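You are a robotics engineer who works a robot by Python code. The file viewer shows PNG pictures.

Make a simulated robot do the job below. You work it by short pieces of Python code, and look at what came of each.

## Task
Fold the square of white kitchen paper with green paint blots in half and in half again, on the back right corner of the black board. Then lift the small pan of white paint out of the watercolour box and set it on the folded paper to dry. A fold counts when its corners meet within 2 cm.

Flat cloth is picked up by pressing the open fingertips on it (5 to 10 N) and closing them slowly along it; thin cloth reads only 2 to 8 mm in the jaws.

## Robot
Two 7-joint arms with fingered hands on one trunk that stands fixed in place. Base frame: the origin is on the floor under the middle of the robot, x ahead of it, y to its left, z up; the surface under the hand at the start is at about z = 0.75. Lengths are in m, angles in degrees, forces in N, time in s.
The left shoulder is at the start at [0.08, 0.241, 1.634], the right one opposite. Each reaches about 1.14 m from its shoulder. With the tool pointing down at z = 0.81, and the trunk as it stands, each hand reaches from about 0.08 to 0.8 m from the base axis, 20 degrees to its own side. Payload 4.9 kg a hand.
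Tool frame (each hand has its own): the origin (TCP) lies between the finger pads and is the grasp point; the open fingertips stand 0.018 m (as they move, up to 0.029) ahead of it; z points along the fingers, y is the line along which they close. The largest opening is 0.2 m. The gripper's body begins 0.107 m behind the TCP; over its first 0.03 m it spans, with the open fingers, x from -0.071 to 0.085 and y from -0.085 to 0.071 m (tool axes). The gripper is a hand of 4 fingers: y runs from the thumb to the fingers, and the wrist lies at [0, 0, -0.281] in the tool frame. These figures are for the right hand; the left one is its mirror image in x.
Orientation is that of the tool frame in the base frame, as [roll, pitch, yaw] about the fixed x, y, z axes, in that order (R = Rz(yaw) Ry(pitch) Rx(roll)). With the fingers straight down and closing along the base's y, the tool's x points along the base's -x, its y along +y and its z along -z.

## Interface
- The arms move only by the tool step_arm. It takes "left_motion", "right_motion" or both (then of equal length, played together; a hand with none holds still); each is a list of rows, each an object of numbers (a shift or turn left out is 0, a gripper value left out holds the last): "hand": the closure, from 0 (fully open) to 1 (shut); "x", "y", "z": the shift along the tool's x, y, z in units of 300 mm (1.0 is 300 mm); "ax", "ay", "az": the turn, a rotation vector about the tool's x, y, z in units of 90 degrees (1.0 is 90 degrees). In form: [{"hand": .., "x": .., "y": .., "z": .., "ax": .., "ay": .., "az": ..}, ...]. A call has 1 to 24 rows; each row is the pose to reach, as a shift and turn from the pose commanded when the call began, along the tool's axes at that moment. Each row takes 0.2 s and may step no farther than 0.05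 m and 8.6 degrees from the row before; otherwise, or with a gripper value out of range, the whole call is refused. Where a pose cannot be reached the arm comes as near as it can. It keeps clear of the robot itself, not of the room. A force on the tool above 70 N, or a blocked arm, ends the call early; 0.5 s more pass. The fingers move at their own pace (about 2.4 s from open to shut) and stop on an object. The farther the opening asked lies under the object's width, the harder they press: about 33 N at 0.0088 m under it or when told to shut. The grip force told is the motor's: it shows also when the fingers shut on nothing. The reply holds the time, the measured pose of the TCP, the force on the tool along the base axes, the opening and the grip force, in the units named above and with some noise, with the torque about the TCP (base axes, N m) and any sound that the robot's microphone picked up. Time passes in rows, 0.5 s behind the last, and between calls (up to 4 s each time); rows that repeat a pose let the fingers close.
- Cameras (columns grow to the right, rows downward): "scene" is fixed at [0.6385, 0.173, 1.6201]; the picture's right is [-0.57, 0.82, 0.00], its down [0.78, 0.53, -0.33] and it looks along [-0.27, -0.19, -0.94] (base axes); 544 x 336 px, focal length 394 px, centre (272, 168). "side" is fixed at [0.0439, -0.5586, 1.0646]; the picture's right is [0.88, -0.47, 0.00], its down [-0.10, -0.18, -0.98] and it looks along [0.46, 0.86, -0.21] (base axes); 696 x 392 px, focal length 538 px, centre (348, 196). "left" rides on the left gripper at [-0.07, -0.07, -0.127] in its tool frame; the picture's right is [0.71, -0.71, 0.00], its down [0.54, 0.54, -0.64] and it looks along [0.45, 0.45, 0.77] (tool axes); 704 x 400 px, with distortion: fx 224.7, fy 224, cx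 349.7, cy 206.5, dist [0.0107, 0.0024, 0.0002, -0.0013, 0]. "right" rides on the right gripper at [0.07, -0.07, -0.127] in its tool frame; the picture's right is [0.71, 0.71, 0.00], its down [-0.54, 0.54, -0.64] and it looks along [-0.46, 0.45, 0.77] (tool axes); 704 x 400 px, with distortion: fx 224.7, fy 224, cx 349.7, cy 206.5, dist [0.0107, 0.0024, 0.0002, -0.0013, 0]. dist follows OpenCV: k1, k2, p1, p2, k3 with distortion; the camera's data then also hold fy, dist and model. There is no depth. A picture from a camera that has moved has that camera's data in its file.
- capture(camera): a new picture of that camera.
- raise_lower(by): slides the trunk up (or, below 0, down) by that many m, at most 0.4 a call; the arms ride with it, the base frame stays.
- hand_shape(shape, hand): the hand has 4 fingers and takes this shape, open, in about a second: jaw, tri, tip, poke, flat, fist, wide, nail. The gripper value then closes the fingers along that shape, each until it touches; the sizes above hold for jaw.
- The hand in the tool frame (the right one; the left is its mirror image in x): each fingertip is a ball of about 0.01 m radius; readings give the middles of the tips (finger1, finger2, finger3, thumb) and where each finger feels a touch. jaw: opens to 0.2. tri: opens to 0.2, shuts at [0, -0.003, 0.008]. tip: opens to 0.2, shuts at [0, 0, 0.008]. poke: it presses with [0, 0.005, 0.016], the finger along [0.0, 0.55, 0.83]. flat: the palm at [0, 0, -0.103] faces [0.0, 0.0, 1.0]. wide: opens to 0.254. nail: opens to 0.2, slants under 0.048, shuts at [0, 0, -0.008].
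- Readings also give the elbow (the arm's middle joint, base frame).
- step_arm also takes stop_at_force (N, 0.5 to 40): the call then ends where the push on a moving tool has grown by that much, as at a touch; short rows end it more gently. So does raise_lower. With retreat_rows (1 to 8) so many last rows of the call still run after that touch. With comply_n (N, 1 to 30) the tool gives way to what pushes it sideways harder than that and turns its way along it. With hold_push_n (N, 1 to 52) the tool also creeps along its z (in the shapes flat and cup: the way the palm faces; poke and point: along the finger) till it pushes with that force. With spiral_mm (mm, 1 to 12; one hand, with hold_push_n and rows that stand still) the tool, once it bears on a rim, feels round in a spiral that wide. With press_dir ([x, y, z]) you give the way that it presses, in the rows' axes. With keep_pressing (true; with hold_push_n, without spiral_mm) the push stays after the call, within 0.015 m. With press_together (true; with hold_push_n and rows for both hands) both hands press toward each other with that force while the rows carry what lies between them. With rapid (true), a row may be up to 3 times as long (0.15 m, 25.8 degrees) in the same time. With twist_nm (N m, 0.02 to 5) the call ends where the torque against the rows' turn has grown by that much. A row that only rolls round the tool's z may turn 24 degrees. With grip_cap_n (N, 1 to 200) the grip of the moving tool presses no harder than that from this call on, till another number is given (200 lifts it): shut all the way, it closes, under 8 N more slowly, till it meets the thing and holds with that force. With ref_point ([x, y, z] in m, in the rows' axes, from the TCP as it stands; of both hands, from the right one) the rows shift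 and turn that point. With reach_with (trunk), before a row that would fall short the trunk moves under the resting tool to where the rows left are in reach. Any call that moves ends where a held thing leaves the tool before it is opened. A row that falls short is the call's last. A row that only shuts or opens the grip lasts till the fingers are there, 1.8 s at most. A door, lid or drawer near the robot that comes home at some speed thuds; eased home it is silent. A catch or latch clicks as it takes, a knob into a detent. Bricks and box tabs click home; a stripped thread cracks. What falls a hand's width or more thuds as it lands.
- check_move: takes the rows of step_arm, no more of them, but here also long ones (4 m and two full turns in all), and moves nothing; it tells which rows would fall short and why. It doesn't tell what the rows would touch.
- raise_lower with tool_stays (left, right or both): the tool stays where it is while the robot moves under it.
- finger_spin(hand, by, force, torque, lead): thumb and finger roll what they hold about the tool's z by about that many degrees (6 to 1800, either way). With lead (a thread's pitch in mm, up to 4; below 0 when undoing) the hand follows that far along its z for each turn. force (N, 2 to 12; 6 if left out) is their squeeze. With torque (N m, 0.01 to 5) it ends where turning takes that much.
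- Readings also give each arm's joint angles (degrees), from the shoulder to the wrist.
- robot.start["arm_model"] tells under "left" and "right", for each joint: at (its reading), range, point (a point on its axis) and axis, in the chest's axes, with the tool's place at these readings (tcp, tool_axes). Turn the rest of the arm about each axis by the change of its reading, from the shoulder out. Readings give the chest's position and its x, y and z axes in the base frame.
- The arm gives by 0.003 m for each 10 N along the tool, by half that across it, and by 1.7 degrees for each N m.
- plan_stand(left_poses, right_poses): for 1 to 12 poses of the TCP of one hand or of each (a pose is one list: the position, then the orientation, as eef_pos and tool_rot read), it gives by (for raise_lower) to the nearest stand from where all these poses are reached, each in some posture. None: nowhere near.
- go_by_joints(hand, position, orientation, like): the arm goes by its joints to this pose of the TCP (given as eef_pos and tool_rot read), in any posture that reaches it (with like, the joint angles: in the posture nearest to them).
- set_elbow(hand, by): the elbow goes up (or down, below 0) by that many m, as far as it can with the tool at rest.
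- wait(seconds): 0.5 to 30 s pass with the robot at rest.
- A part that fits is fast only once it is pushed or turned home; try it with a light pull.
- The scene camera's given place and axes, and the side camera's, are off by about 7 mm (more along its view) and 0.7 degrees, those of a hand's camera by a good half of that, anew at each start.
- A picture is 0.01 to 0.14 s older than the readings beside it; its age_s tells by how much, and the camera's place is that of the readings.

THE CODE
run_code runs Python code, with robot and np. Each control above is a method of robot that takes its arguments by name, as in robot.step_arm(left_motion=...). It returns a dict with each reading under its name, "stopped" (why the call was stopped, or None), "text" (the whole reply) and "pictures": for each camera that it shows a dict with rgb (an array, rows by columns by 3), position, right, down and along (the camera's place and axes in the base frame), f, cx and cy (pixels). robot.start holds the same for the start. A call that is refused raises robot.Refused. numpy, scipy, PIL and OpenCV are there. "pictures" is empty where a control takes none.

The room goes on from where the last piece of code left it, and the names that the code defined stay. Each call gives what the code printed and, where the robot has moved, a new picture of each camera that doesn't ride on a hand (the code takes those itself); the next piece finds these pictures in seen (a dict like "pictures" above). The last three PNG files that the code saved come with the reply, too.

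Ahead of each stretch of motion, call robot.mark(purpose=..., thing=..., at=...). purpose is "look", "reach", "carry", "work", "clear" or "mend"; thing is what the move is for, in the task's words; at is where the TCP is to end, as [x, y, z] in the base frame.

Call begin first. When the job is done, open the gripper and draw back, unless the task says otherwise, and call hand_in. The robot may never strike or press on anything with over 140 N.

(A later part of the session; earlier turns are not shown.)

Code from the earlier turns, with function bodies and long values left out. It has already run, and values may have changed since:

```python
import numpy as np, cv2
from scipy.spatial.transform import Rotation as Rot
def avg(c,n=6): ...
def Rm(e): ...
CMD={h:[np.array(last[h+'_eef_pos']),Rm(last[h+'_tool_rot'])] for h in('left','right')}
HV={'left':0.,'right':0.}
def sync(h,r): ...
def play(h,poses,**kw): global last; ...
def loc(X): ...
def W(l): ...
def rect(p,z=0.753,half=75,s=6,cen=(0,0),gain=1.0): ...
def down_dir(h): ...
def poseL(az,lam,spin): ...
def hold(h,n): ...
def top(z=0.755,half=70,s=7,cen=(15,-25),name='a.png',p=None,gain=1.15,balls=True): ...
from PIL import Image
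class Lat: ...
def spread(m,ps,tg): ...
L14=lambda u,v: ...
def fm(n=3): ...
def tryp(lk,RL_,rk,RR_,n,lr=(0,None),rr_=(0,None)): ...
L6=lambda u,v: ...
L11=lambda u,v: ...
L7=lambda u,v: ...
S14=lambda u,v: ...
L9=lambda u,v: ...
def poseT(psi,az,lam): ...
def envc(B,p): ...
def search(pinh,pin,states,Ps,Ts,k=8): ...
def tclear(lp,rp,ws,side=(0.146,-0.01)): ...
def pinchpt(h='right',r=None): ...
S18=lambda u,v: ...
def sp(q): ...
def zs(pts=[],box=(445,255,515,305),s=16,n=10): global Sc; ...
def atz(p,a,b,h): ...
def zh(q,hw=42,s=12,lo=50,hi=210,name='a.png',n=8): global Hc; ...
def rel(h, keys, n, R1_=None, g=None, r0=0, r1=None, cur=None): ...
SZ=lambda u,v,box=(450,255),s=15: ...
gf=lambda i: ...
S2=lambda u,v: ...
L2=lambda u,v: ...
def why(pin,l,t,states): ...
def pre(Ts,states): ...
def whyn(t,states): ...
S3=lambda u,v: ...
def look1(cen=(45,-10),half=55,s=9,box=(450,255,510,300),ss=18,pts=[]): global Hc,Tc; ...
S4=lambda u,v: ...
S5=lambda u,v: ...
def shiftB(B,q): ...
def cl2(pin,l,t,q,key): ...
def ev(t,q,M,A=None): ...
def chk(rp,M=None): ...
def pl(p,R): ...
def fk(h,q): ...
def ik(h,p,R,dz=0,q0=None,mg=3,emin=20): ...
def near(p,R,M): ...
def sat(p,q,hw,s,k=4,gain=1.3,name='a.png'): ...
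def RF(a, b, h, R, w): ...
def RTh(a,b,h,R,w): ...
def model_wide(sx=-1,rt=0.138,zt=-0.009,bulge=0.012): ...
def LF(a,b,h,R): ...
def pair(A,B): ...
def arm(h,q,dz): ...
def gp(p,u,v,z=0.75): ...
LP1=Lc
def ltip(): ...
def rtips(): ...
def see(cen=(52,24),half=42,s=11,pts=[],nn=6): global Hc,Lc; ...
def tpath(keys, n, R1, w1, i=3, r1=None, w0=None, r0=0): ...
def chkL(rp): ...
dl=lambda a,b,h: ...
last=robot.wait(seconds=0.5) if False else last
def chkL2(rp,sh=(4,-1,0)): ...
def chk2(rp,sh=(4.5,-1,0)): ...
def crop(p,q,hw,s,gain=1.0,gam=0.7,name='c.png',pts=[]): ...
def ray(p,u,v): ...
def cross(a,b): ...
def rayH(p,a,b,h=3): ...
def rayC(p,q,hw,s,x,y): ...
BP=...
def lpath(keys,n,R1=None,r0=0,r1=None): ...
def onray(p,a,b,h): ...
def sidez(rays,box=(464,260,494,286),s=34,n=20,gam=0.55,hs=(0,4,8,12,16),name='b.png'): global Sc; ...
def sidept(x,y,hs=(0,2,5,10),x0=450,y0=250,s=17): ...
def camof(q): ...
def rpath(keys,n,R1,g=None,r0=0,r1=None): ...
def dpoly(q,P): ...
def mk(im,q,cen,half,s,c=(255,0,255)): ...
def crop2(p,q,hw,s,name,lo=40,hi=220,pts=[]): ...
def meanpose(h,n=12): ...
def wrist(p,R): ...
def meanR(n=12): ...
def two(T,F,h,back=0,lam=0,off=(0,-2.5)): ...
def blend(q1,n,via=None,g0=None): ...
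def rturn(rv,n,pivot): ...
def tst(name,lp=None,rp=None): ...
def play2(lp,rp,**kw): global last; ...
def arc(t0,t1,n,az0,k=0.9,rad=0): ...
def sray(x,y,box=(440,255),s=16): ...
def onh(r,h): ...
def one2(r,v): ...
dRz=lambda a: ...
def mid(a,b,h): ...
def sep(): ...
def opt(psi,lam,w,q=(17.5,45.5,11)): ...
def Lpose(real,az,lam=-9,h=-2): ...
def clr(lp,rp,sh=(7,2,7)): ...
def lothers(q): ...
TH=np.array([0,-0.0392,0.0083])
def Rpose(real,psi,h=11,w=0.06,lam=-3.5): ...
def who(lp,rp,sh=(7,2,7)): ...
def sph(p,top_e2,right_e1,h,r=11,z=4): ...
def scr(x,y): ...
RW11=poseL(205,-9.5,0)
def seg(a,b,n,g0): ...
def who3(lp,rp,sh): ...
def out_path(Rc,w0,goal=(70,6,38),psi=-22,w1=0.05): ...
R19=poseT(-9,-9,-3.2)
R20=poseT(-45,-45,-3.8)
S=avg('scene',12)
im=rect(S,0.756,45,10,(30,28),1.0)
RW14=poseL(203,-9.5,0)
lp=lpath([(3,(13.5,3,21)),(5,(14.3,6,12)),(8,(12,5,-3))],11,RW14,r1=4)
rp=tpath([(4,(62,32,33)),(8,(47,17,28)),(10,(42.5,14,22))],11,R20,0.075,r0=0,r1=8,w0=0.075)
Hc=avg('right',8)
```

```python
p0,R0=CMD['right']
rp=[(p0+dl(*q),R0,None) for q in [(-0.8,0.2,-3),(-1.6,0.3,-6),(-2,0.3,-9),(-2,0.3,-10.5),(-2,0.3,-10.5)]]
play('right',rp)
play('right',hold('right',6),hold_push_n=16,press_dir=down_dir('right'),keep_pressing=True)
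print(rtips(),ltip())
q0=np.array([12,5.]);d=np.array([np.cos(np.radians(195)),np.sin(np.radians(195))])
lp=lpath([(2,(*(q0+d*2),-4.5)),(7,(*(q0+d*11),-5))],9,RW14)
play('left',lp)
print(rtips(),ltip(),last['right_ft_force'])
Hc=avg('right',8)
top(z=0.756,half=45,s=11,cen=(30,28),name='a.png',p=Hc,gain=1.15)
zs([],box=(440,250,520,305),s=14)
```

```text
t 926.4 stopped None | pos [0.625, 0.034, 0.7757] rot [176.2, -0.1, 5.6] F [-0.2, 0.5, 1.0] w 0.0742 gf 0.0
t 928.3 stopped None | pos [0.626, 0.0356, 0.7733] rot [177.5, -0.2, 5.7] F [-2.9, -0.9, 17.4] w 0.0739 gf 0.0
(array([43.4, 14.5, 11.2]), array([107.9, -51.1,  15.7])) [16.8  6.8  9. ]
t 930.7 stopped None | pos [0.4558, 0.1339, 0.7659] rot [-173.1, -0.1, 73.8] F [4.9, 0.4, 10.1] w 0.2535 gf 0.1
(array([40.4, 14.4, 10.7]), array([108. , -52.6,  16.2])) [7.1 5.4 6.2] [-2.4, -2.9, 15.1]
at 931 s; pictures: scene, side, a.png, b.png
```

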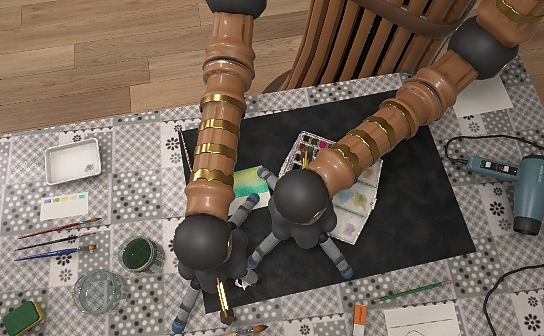

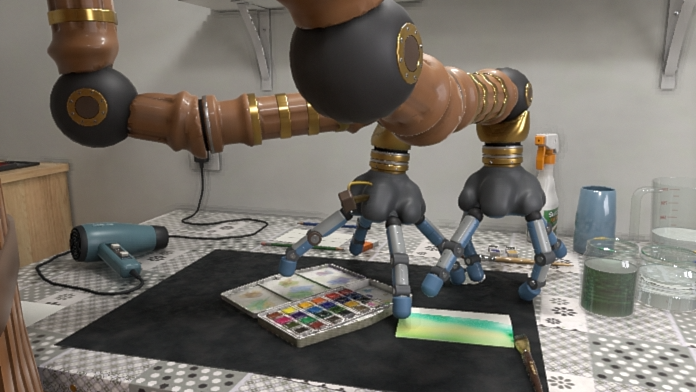

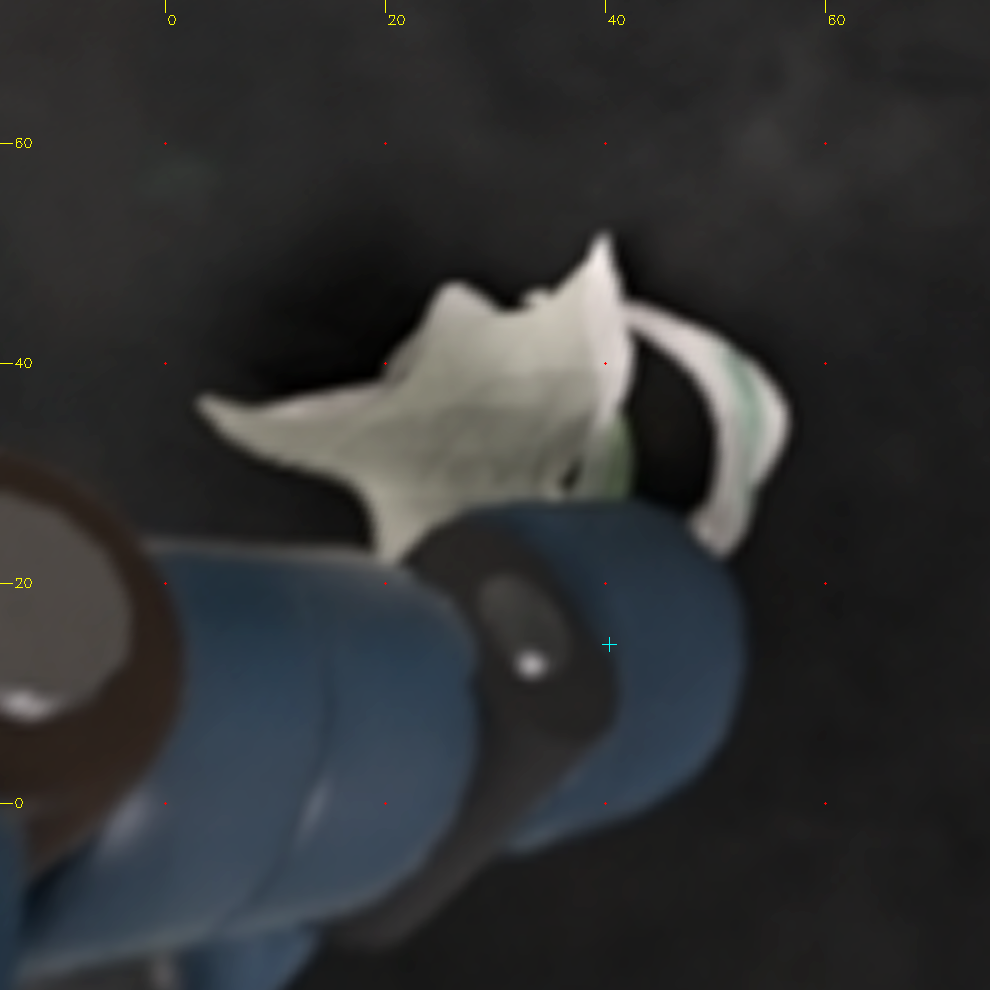

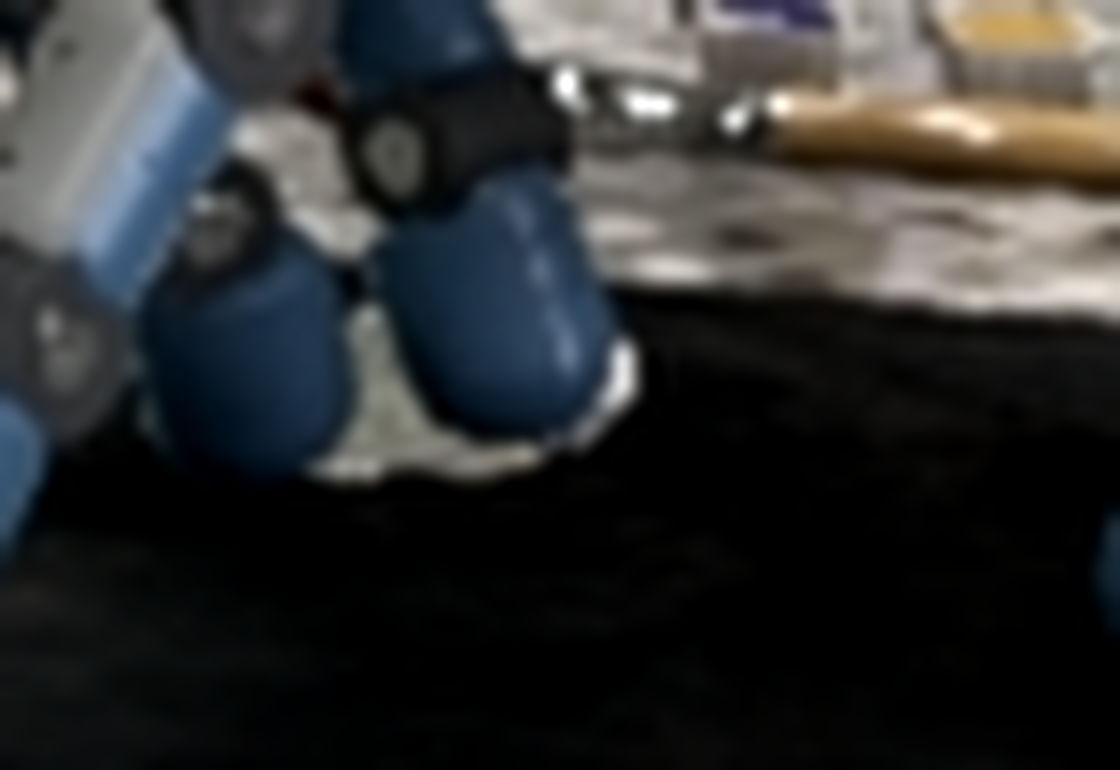

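```python
q1=q0+d*11
lp=lpath([(2,(q1[0]+2,q1[1]+0.5,3)),(4,(q1[0]+4,q1[1]+2,13)),(6,(10,6.5,17)),(8,(15,8.5,12)),(11,(13,7.5,-4))],12,RW14)
Rr=(np.array(last['right_eef_pos']),Rm(last['right_tool_rot']),HV['right'])
print([clr(a,Rr,sh=(5,0,0 if 1<i<8 else 7))[0] for i,a in enumerate(lp)])
play('left',lp)
print(rtips(),ltip(),last['right_ft_force'])
Hc=avg('right',6)
top(z=0.756,half=45,s=11,cen=(30,28),name='c.png',p=Hc,gain=1.15)
p0,R0=CMD['right']
rp=[(p0+dl(s,s*0.05,0),R0,None) for s in (1.5,3,4.5,6,7.5,9,10,10,10)]
print(chk2(rp))
play('right',rp,hold_push_n=16,press_dir=down_dir('right'),keep_pressing=True)
print(rtips(),ltip(),last['left_ft_force'])
Hc=avg('right',8)
top(z=0.756,half=45,s=11,cen=(30,28),name='a.png',p=Hc,gain=1.15)
zs([],box=(440,250,520,305),s=14)
```

```text
[12, 11, 10, 9, 6, 4, 0, -1, -1, -1, 1, 1]
t 933.4 stopped None | pos [0.4635, 0.1319, 0.7678] rot [-173.3, -0.2, 73.5] F [-4.8, 0.3, 13.3] w 0.2535 gf 0.0
(array([41.4, 16.3, 10. ]), array([107.4, -50.6,  14.8])) [14.7  8.1  8.5] [-0.2, 0.2, 16.2]
[(4, 42), (5, 40), (6, 39), (7, 37), (8, 36), (10, 34), (10, 34), (10, 34), (10, 34)]
t 935.9 stopped None | pos [0.6333, 0.0317, 0.7729] rot [177.6, -0.2, 5.8] F [-3.9, 4.2, 15.3] w 0.0756 gf 0.0
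(array([48.7, 17.4, 11.2]), array([116. , -49.4,  15.2])) [18.4  9.5  9.4] [2.0, -1.4, 11.4]
at 936 s; pictures: scene, side, c.png, a.png, b.png
```

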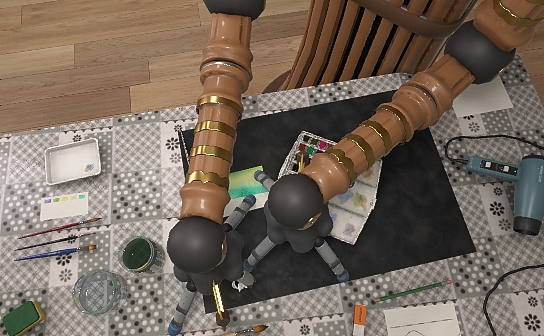

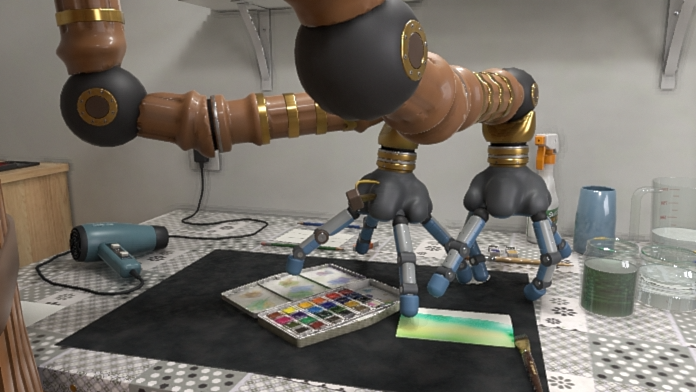

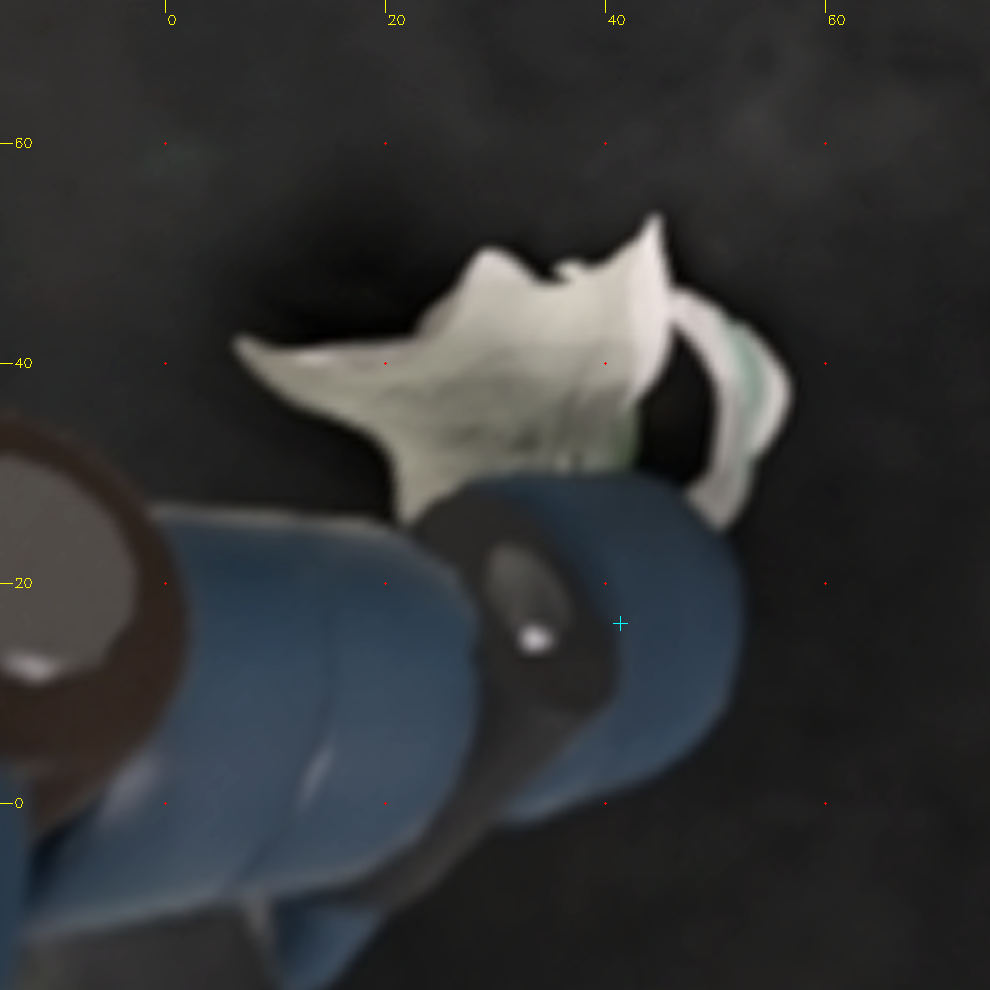

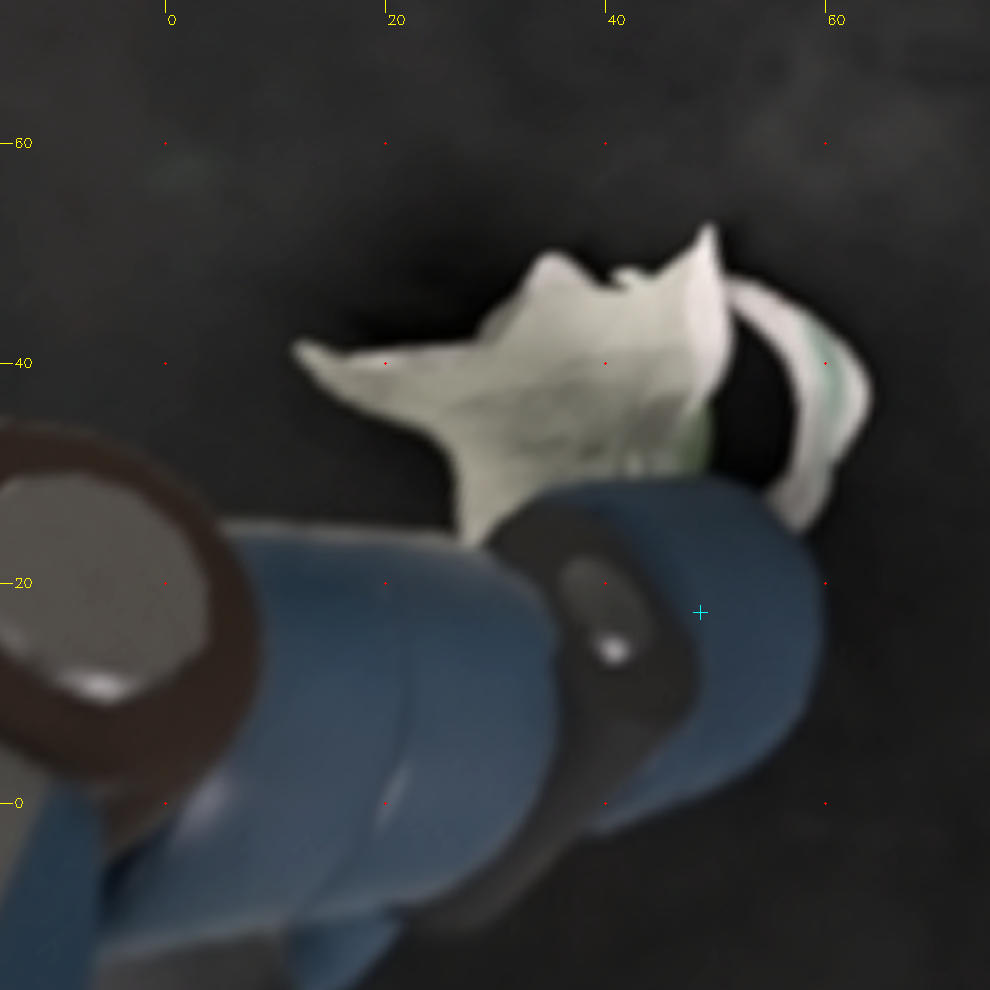

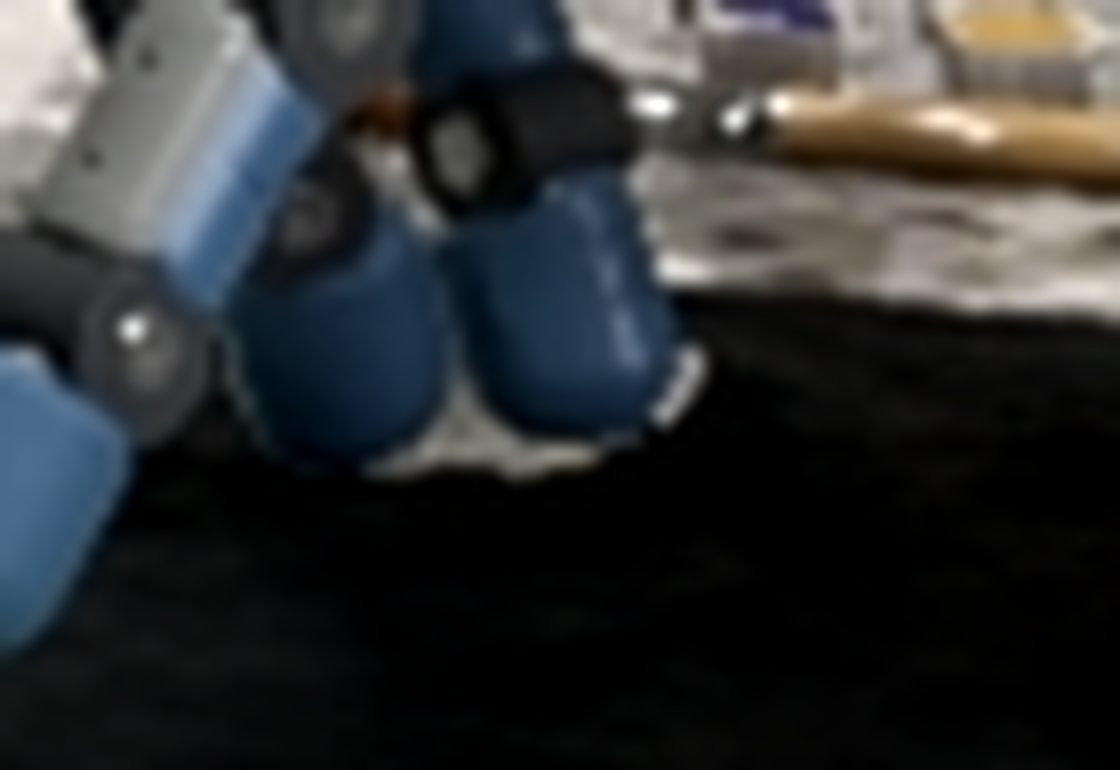

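```python
lp=lpath([(3,(11.5,7,-7))],4,RW14)
play('left',lp)
p0,R0=CMD['right']
rp=[(p0+dl(s,s*0.1,0),R0,None) for s in (2,4,6,7.5,9,10.5,11.5,11.5,11.5,11.5)]
print(chk2(rp))
play('right',rp,hold_push_n=17,press_dir=down_dir('right'),keep_pressing=True)
print(rtips(),ltip(),last['left_ft_force'])
Hc=avg('right',8)
top(z=0.756,half=45,s=11,cen=(35,28),name='a.png',p=Hc,gain=1.15)
zs([],box=(440,250,520,305),s=14)
```

```text
t 936.9 stopped None | pos [0.4652, 0.1309, 0.7654] rot [-173.9, -0.2, 73.4] F [-0.1, -1.2, 14.6] w 0.2535 gf 0.0
[(10, 33), (11, 31), (13, 29), (14, 28), (16, 26), (17, 25), (18, 24), (18, 24), (18, 24), (18, 24)]
t 939.2 stopped None | pos [0.6421, 0.024, 0.7729] rot [177.6, -0.2, 6.0] F [-4.7, 3.9, 17.4] w 0.0757 gf 0.1
(array([60.4, 16.8, 10.7]), array([127.8, -49.7,  15.2])) [16.6  7.9  7.5] [1.2, -2.0, 13.4]
at 939 s; pictures: scene, side, a.png, b.png
```

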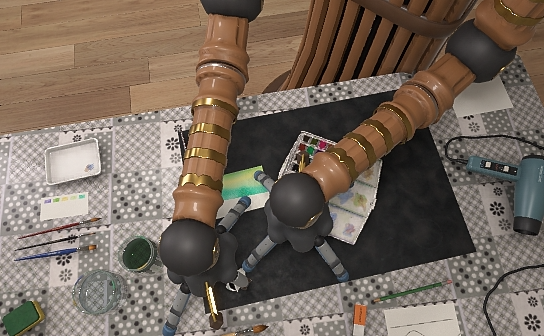

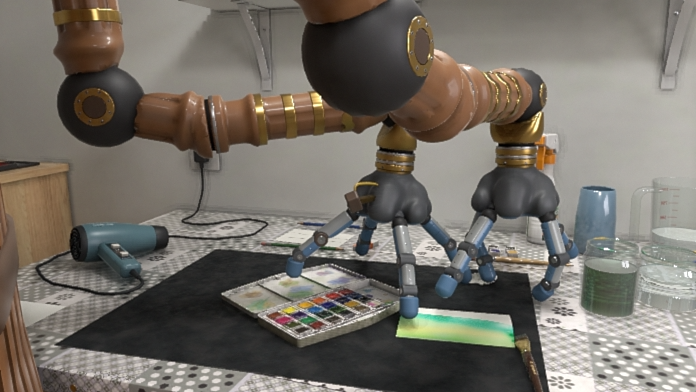

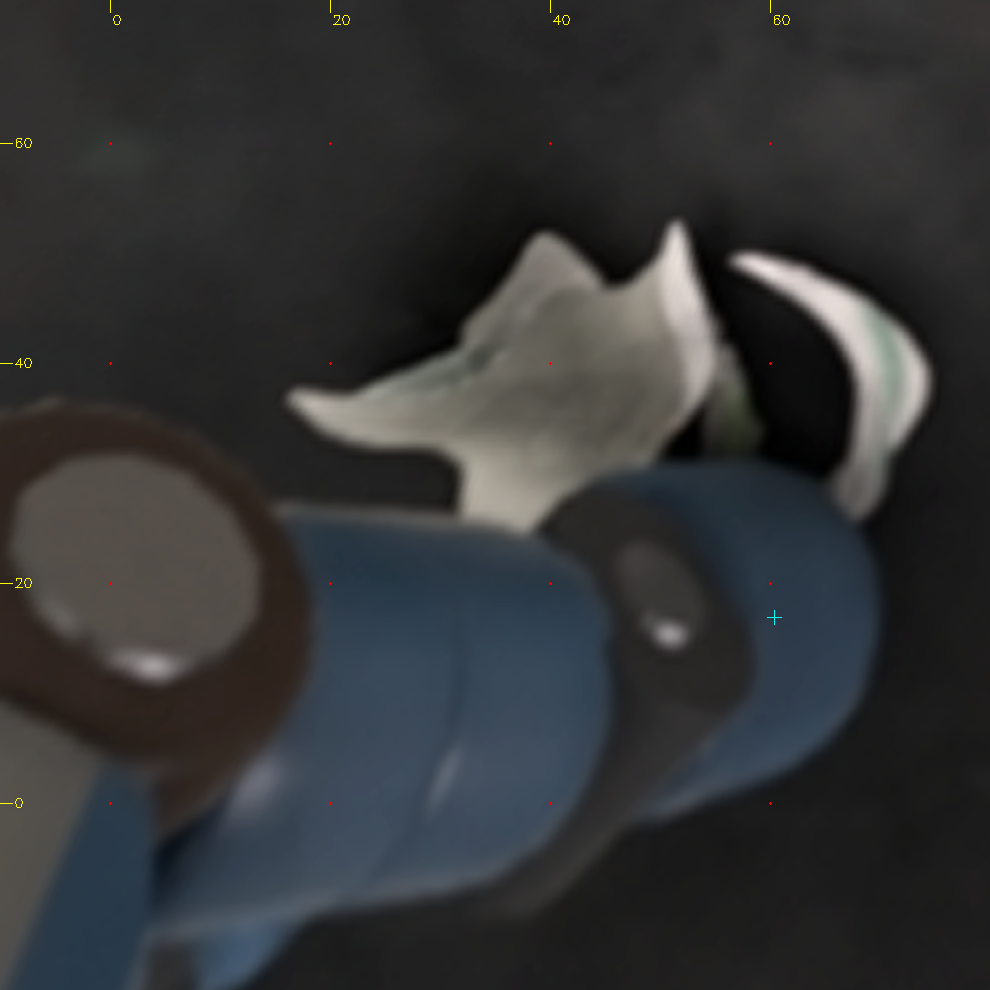

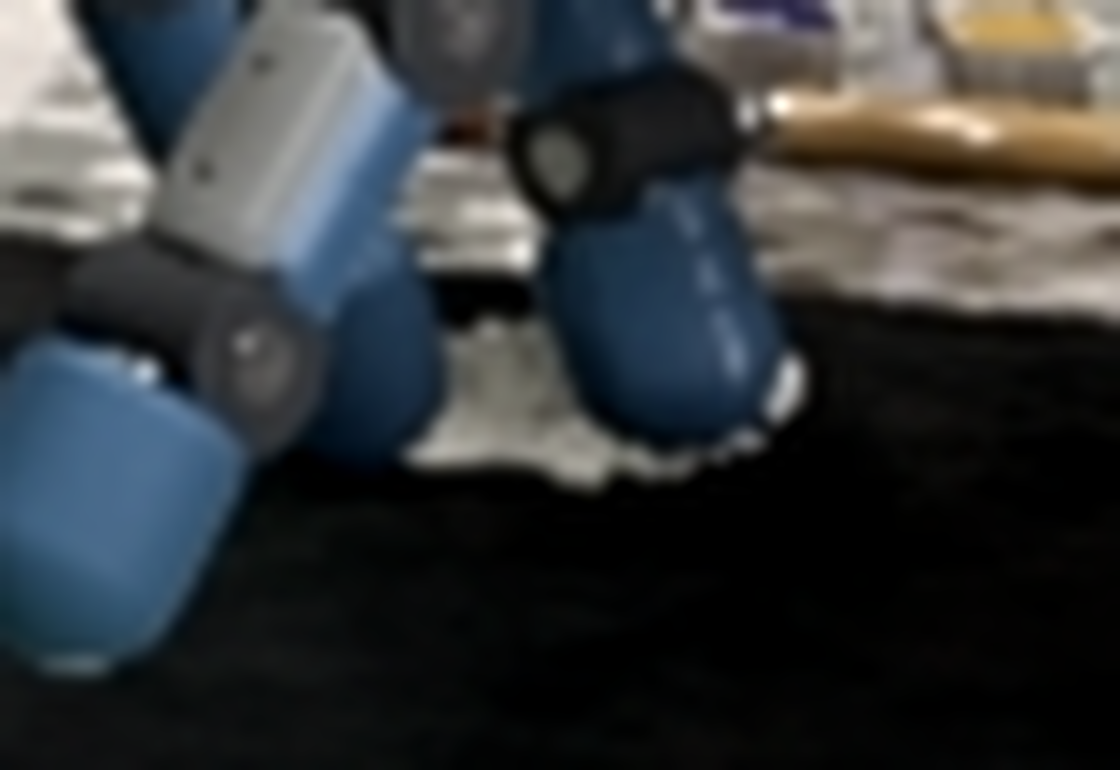

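```python
p0,R0=CMD['right']
rp=[(p0+dl(*q),R20,None) for q in [(-1.5,-0.5,3),(-2.5,-1,6),(-2.5,-1,10),(-2,-1,15),(-1,-1,21),(1,-2,27)]]
th0=rp[-1][0]+R20@(TH+np.array([0,-(0.075-0.06)/2,0]));th1=W((76,2,40));Rg=poseT(-14,-14,-3)
rv=Rot.from_matrix(Rg@R20.T).as_rotvec()
for j in range(1,9):
    t=min(j/6,1);w=0.075+(0.04-0.075)*min(j/4,1);R=Rot.from_rotvec(rv*t).as_matrix()@R20;s=0.5*t+0.5*(3*t*t-2*t**3)
    rp.append((th0+(th1-th0)*s-R@(TH+np.array([0,-(w-0.06)/2,0])),R,1-w/0.2))
lp=lpath([(6,(11.5,7,-7)),(8,(12.5,7.5,2)),(10,(14,8,13)),(11,(13,8,22)),(14,(-14,2,40))],14,RW14)
print([clr(a,b,sh=(5,0,0 if i>8 else 9)) for i,(a,b) in enumerate(zip(lp,rp))]);tst('x',lp,rp)
robot.mark(purpose='clear',thing='kitchen paper',at=[float(x) for x in rp[-1][0]])
play2(lp,rp);sync('right',last)
print(rtips(),ltip())
Hc=avg('right',16);HB9=Hc
top(z=0.756,half=45,s=11,cen=(38,28),name='a.png',p=Hc,gain=1.15)
zs([],box=(440,250,520,305),s=14)
S=avg('scene',12)
im=rect(S,0.756,45,10,(38,28),1.0);Image.fromarray(im).save('c.png')
print(loc(np.array(Hc['position'])))
```

```text
Traceback (most recent call last):
  File "code586", line 9, in <module>
    print([clr(a,b,sh=(5,0,0 if i>8 else 9)) for i,(a,b) in enumerate(zip(lp,rp))]);tst('x',lp,rp)
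           ~~~^^^^^^^^^^^^^^^^^^^^^^^^^^^^^^
  File "code520", line 7, in clr
    A=place(MW,lp[0]+dl(*sh),lp[1]);B=place(model_tip(1,0.2*(1-rp[2]),(0.146,-0.012)),rp[0],rp[1])
                                                             ~^~~~~~
TypeError: unsupported operand type(s) for -: 'int' and 'NoneType'
at 939 s; pictures: none, as the robot has not moved
```

```python
rp=[(q[0],q[1],HV['right'] if q[2] is None else q[2]) for q in rp]
c=[clr(a,b,sh=(5,0,0 if i>8 else 9)) for i,(a,b) in enumerate(zip(lp,rp))];print(c);tst('x',lp,rp)
assert min(x[0] for x in c)>3 and min(x[1] for x in c)>8
robot.mark(purpose='clear',thing='kitchen paper',at=[float(x) for x in rp[-1][0]])
play2(lp,rp);sync('right',last)
print(rtips(),ltip())
Hc=avg('right',16);HB9=Hc
top(z=0.756,half=45,s=11,cen=(38,28),name='a.png',p=Hc,gain=1.15)
zs([],box=(440,250,520,305),s=14)
S=avg('scene',12)
im=rect(S,0.756,45,10,(38,28),1.0);Image.fromarray(im).save('c.png')
print(loc(np.array(Hc['position'])))
```

```text
[(18, 25), (18, 26), (19, 26), (21, 26), (23, 25), (27, 24), (25, 21), (23, 21), (21, 24), (22, 28), (22, 25), (24, 25), (31, 25), (42, 25)]
x | ['every row is in reach']
t 942.5 stopped None | pos [0.4388, 0.1454, 0.8052] rot [-170.2, -0.1, 73.6] F [-0.2, 0.1, -0.9] w 0.2535 gf 0.1
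t 942.5 stopped None | pos [0.6561, 0.0252, 0.7943] rot [175.4, 0.6, 36.2] F [-1.1, -0.4, -0.2] w 0.0388 gf 0.1
(array([76. ,  0.7, 31.4]), array([133.1, -13.1,  36.3])) [-14.    2.7  38.4]
[ 47.0331  81.4502 162.5   ]
at 942 s; pictures: scene, side, a.png, b.png, c.png
```

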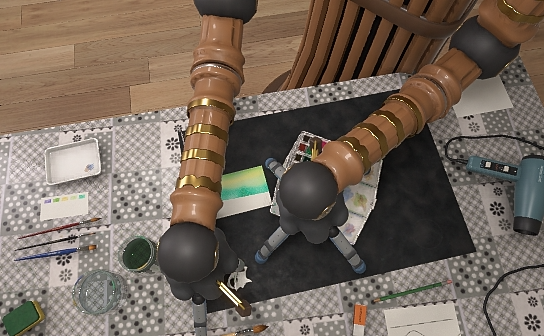

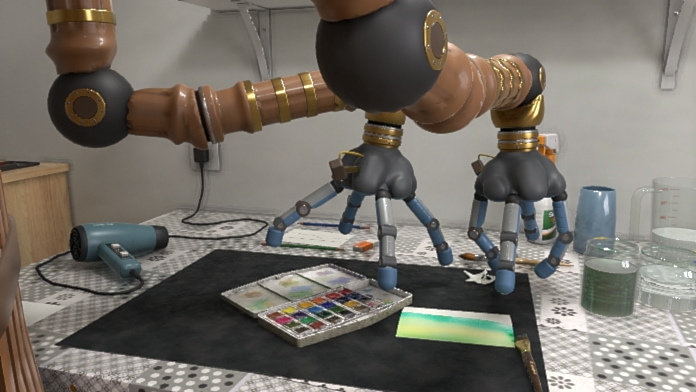

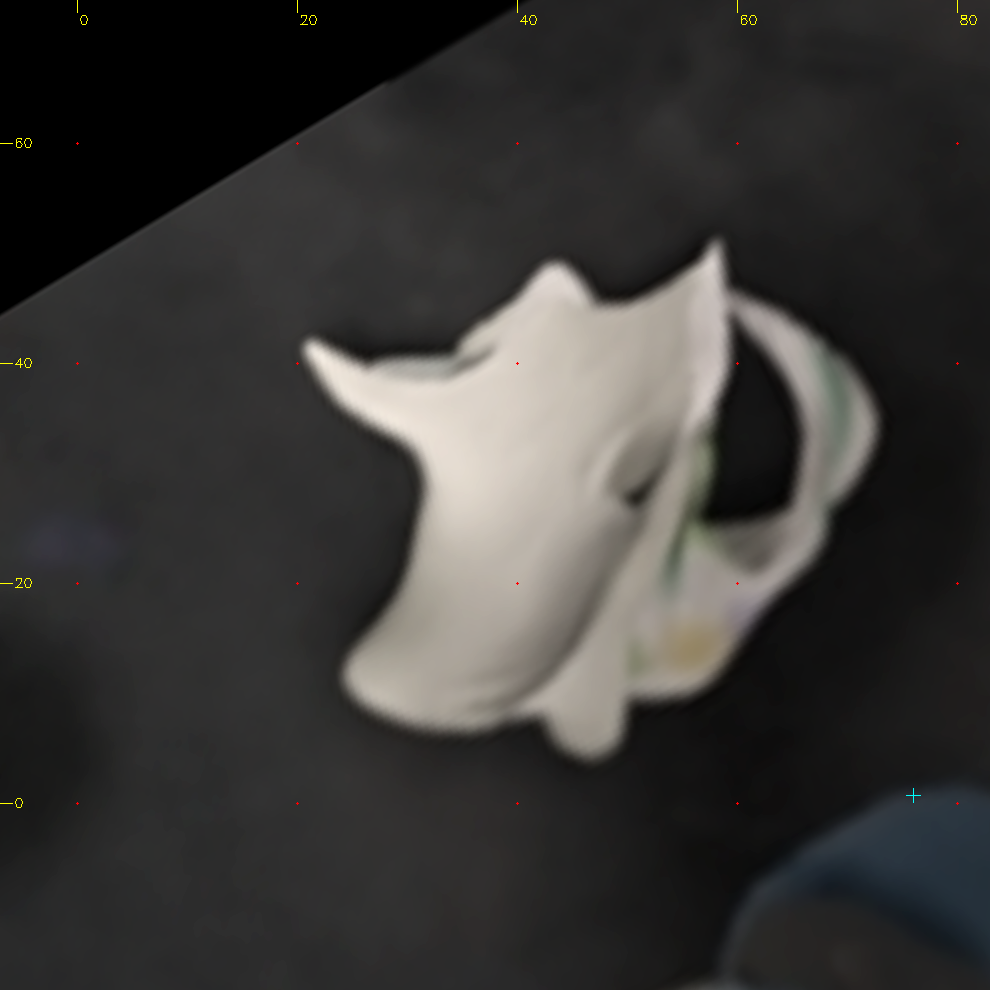

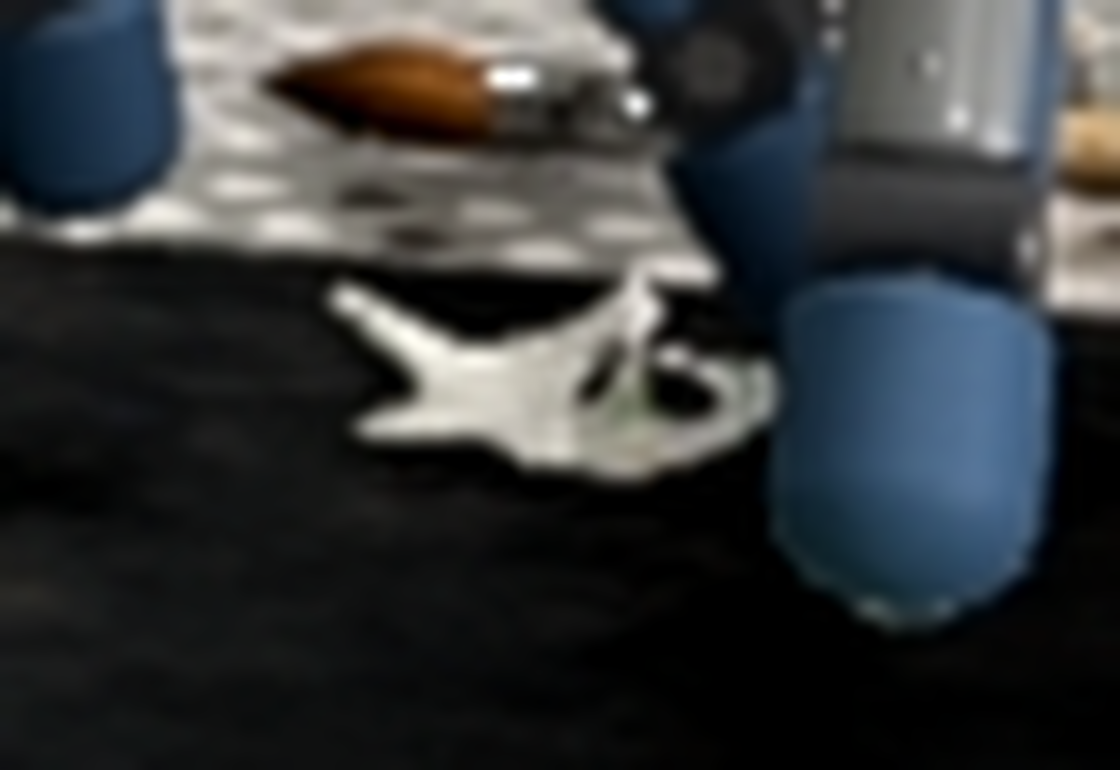

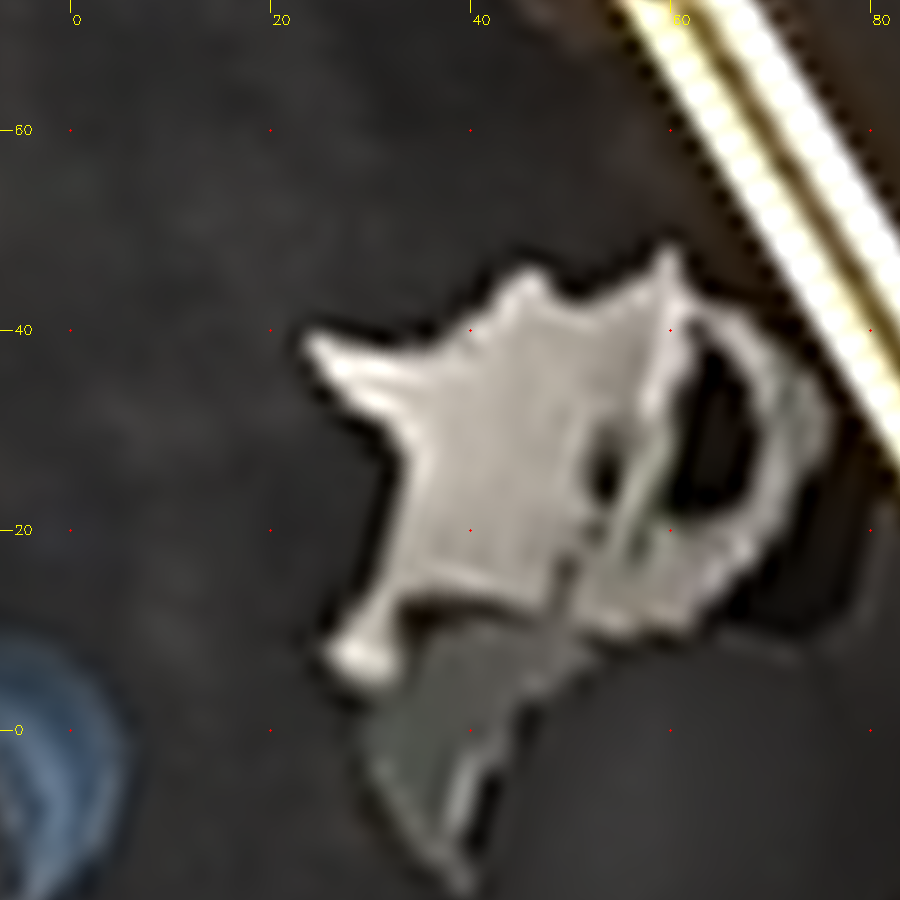

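```python
b=(440,250)
A=cross(rayH(Hc,58.2,51.2,4),sray(640,268,box=b,s=14));print('A',A)
Bq=cross(rayH(Hc,43.6,49,4),sray(490,345,box=b,s=14));print('B',Bq)
print('v1',cross(rayH(Hc,21,42,4),sray(332,290,box=b,s=14)))
print('O',cross(rayH(Hc,24.2,11.3,4),sray(355,428,box=b,s=14)))
print('notch',cross(rayH(Hc,31.5,29,4),sray(415,385,box=b,s=14)))
print('lobe',cross(rayH(Hc,47,4.2,4),sray(540,468,box=b,s=14)))
print('A-B',np.linalg.norm(A[0]-Bq[0]).round(1))
Image.fromarray(LP1['rgb']).resize((1408,800),Image.LANCZOS).save('a.png')
Lc=avg('left',10);Image.fromarray(Lc['rgb']).resize((1408,800),Image.LANCZOS).save('b.png')
```

```text
A (array([57.7, 52.4, 10.5]), array([55.9, 52.5, 10.3]))
B (array([43.5, 48.3,  0.6]), array([38.5, 48.5,  0.7]))
v1 (array([21.6, 43. ,  7.9]), array([19.3, 43.1,  8.2]))
O (array([24. , 10.6,  2.4]), array([22. , 10.7,  2.6]))
notch (array([31.3, 28.3,  1.9]), array([29.1, 28.4,  2.1]))
lobe (array([47. ,  3.2,  2. ]), array([42.8,  3.4,  1.9]))
A-B 17.8
at 942 s; pictures: a.png, b.png
```

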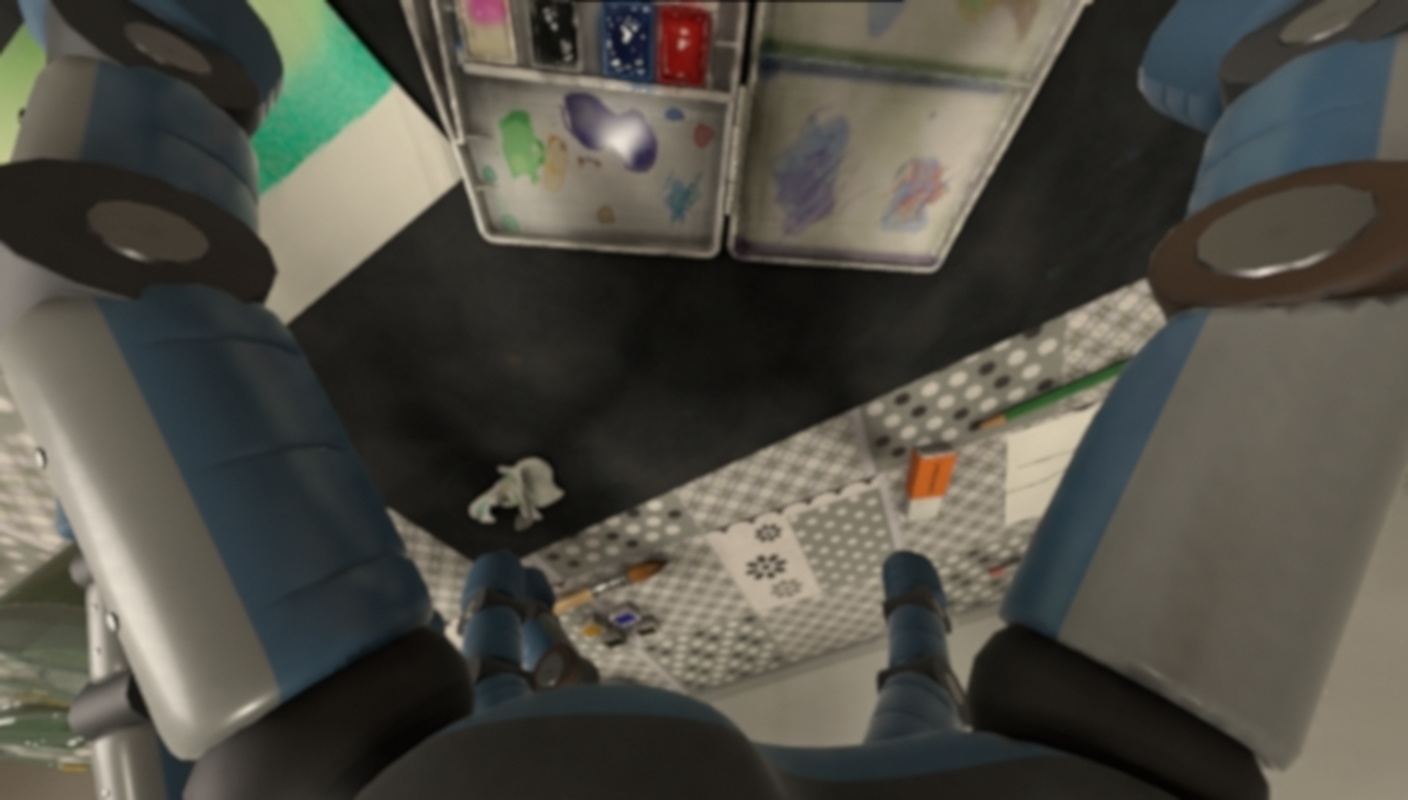

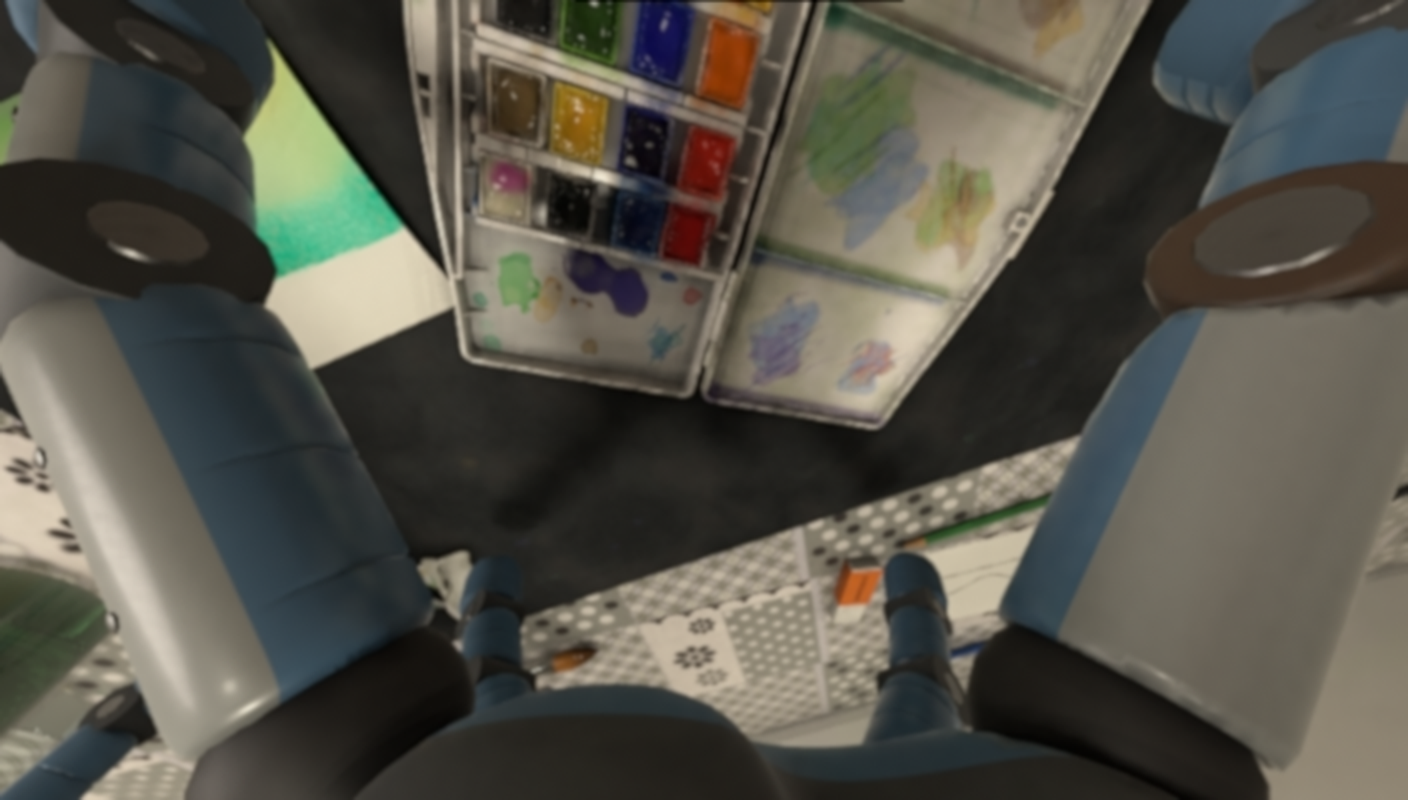

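```python
lp=lpath([(5,(18,14,32)),(8,(31.5,19,19)),(10,(32.5,19.5,12)),(13,(30.2,18.5,-3))],14,RW11,r1=6)
rp=tpath([(3,(76,22,35)),(6,(62,50,35)),(9,(44,53,32)),(12,(33.5,46.5,24))],14,R19,0.13,r0=3,r1=12,w0=0.04)
print([clr(a,b,sh=(5,0,0)) for a,b in zip(lp,rp)]);tst('x',lp,rp)
print(clr(Lpose((38,21),205,lam=-9.5),Rpose((49,52),-9,w=0.13,lam=-3.2)))
```

```text
[(34, 27), (30, 32), (26, 38), (23, 44), (22, 51), (20, 54), (18, 54), (15, 53), (13, 48), (10, 43), (7, 39), (5, 36), (6, 36), (6, 36)]
x | ['every row is in reach']
(10, 37)
at 942 s; pictures: scene, side
```

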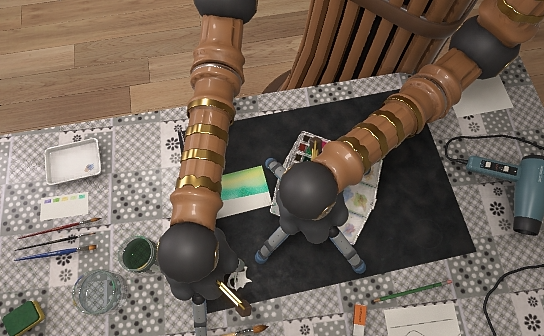

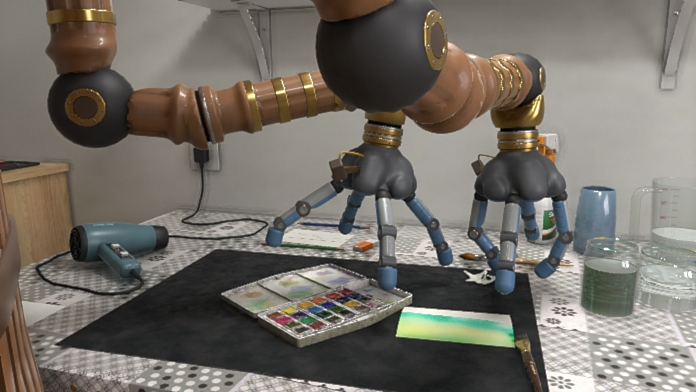

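```python
robot.mark(purpose='work',thing='kitchen paper',at=[float(x) for x in rp[-1][0]+dl(15,3,-14)])
play2(lp,rp)
print(rtips(),ltip())
Hc=avg('right',8)
top(z=0.756,half=45,s=11,cen=(42,30),name='a.png',p=Hc,gain=1.2)
zs([],box=(440,250,520,305),s=14)
print(loc(np.array(Hc['position'])))
```

```text
t 945.8 stopped None | pos [0.4852, 0.124, 0.7673] rot [-173.4, 0.0, 75.6] F [-2.6, 0.1, 13.8] w 0.2535 gf 0.0
t 945.8 stopped None | pos [0.6854, 0.0554, 0.7876] rot [177.0, 0.5, 41.4] F [-0.5, -0.6, -1.1] w 0.1293 gf 0.0
(array([35.1, 48. , 24.2]), array([180.8,  23.5,  30.6])) [35.9 20.4  9. ]
[ 44.9145 115.911  156.8   ]
at 946 s; pictures: scene, side, a.png, b.png
```

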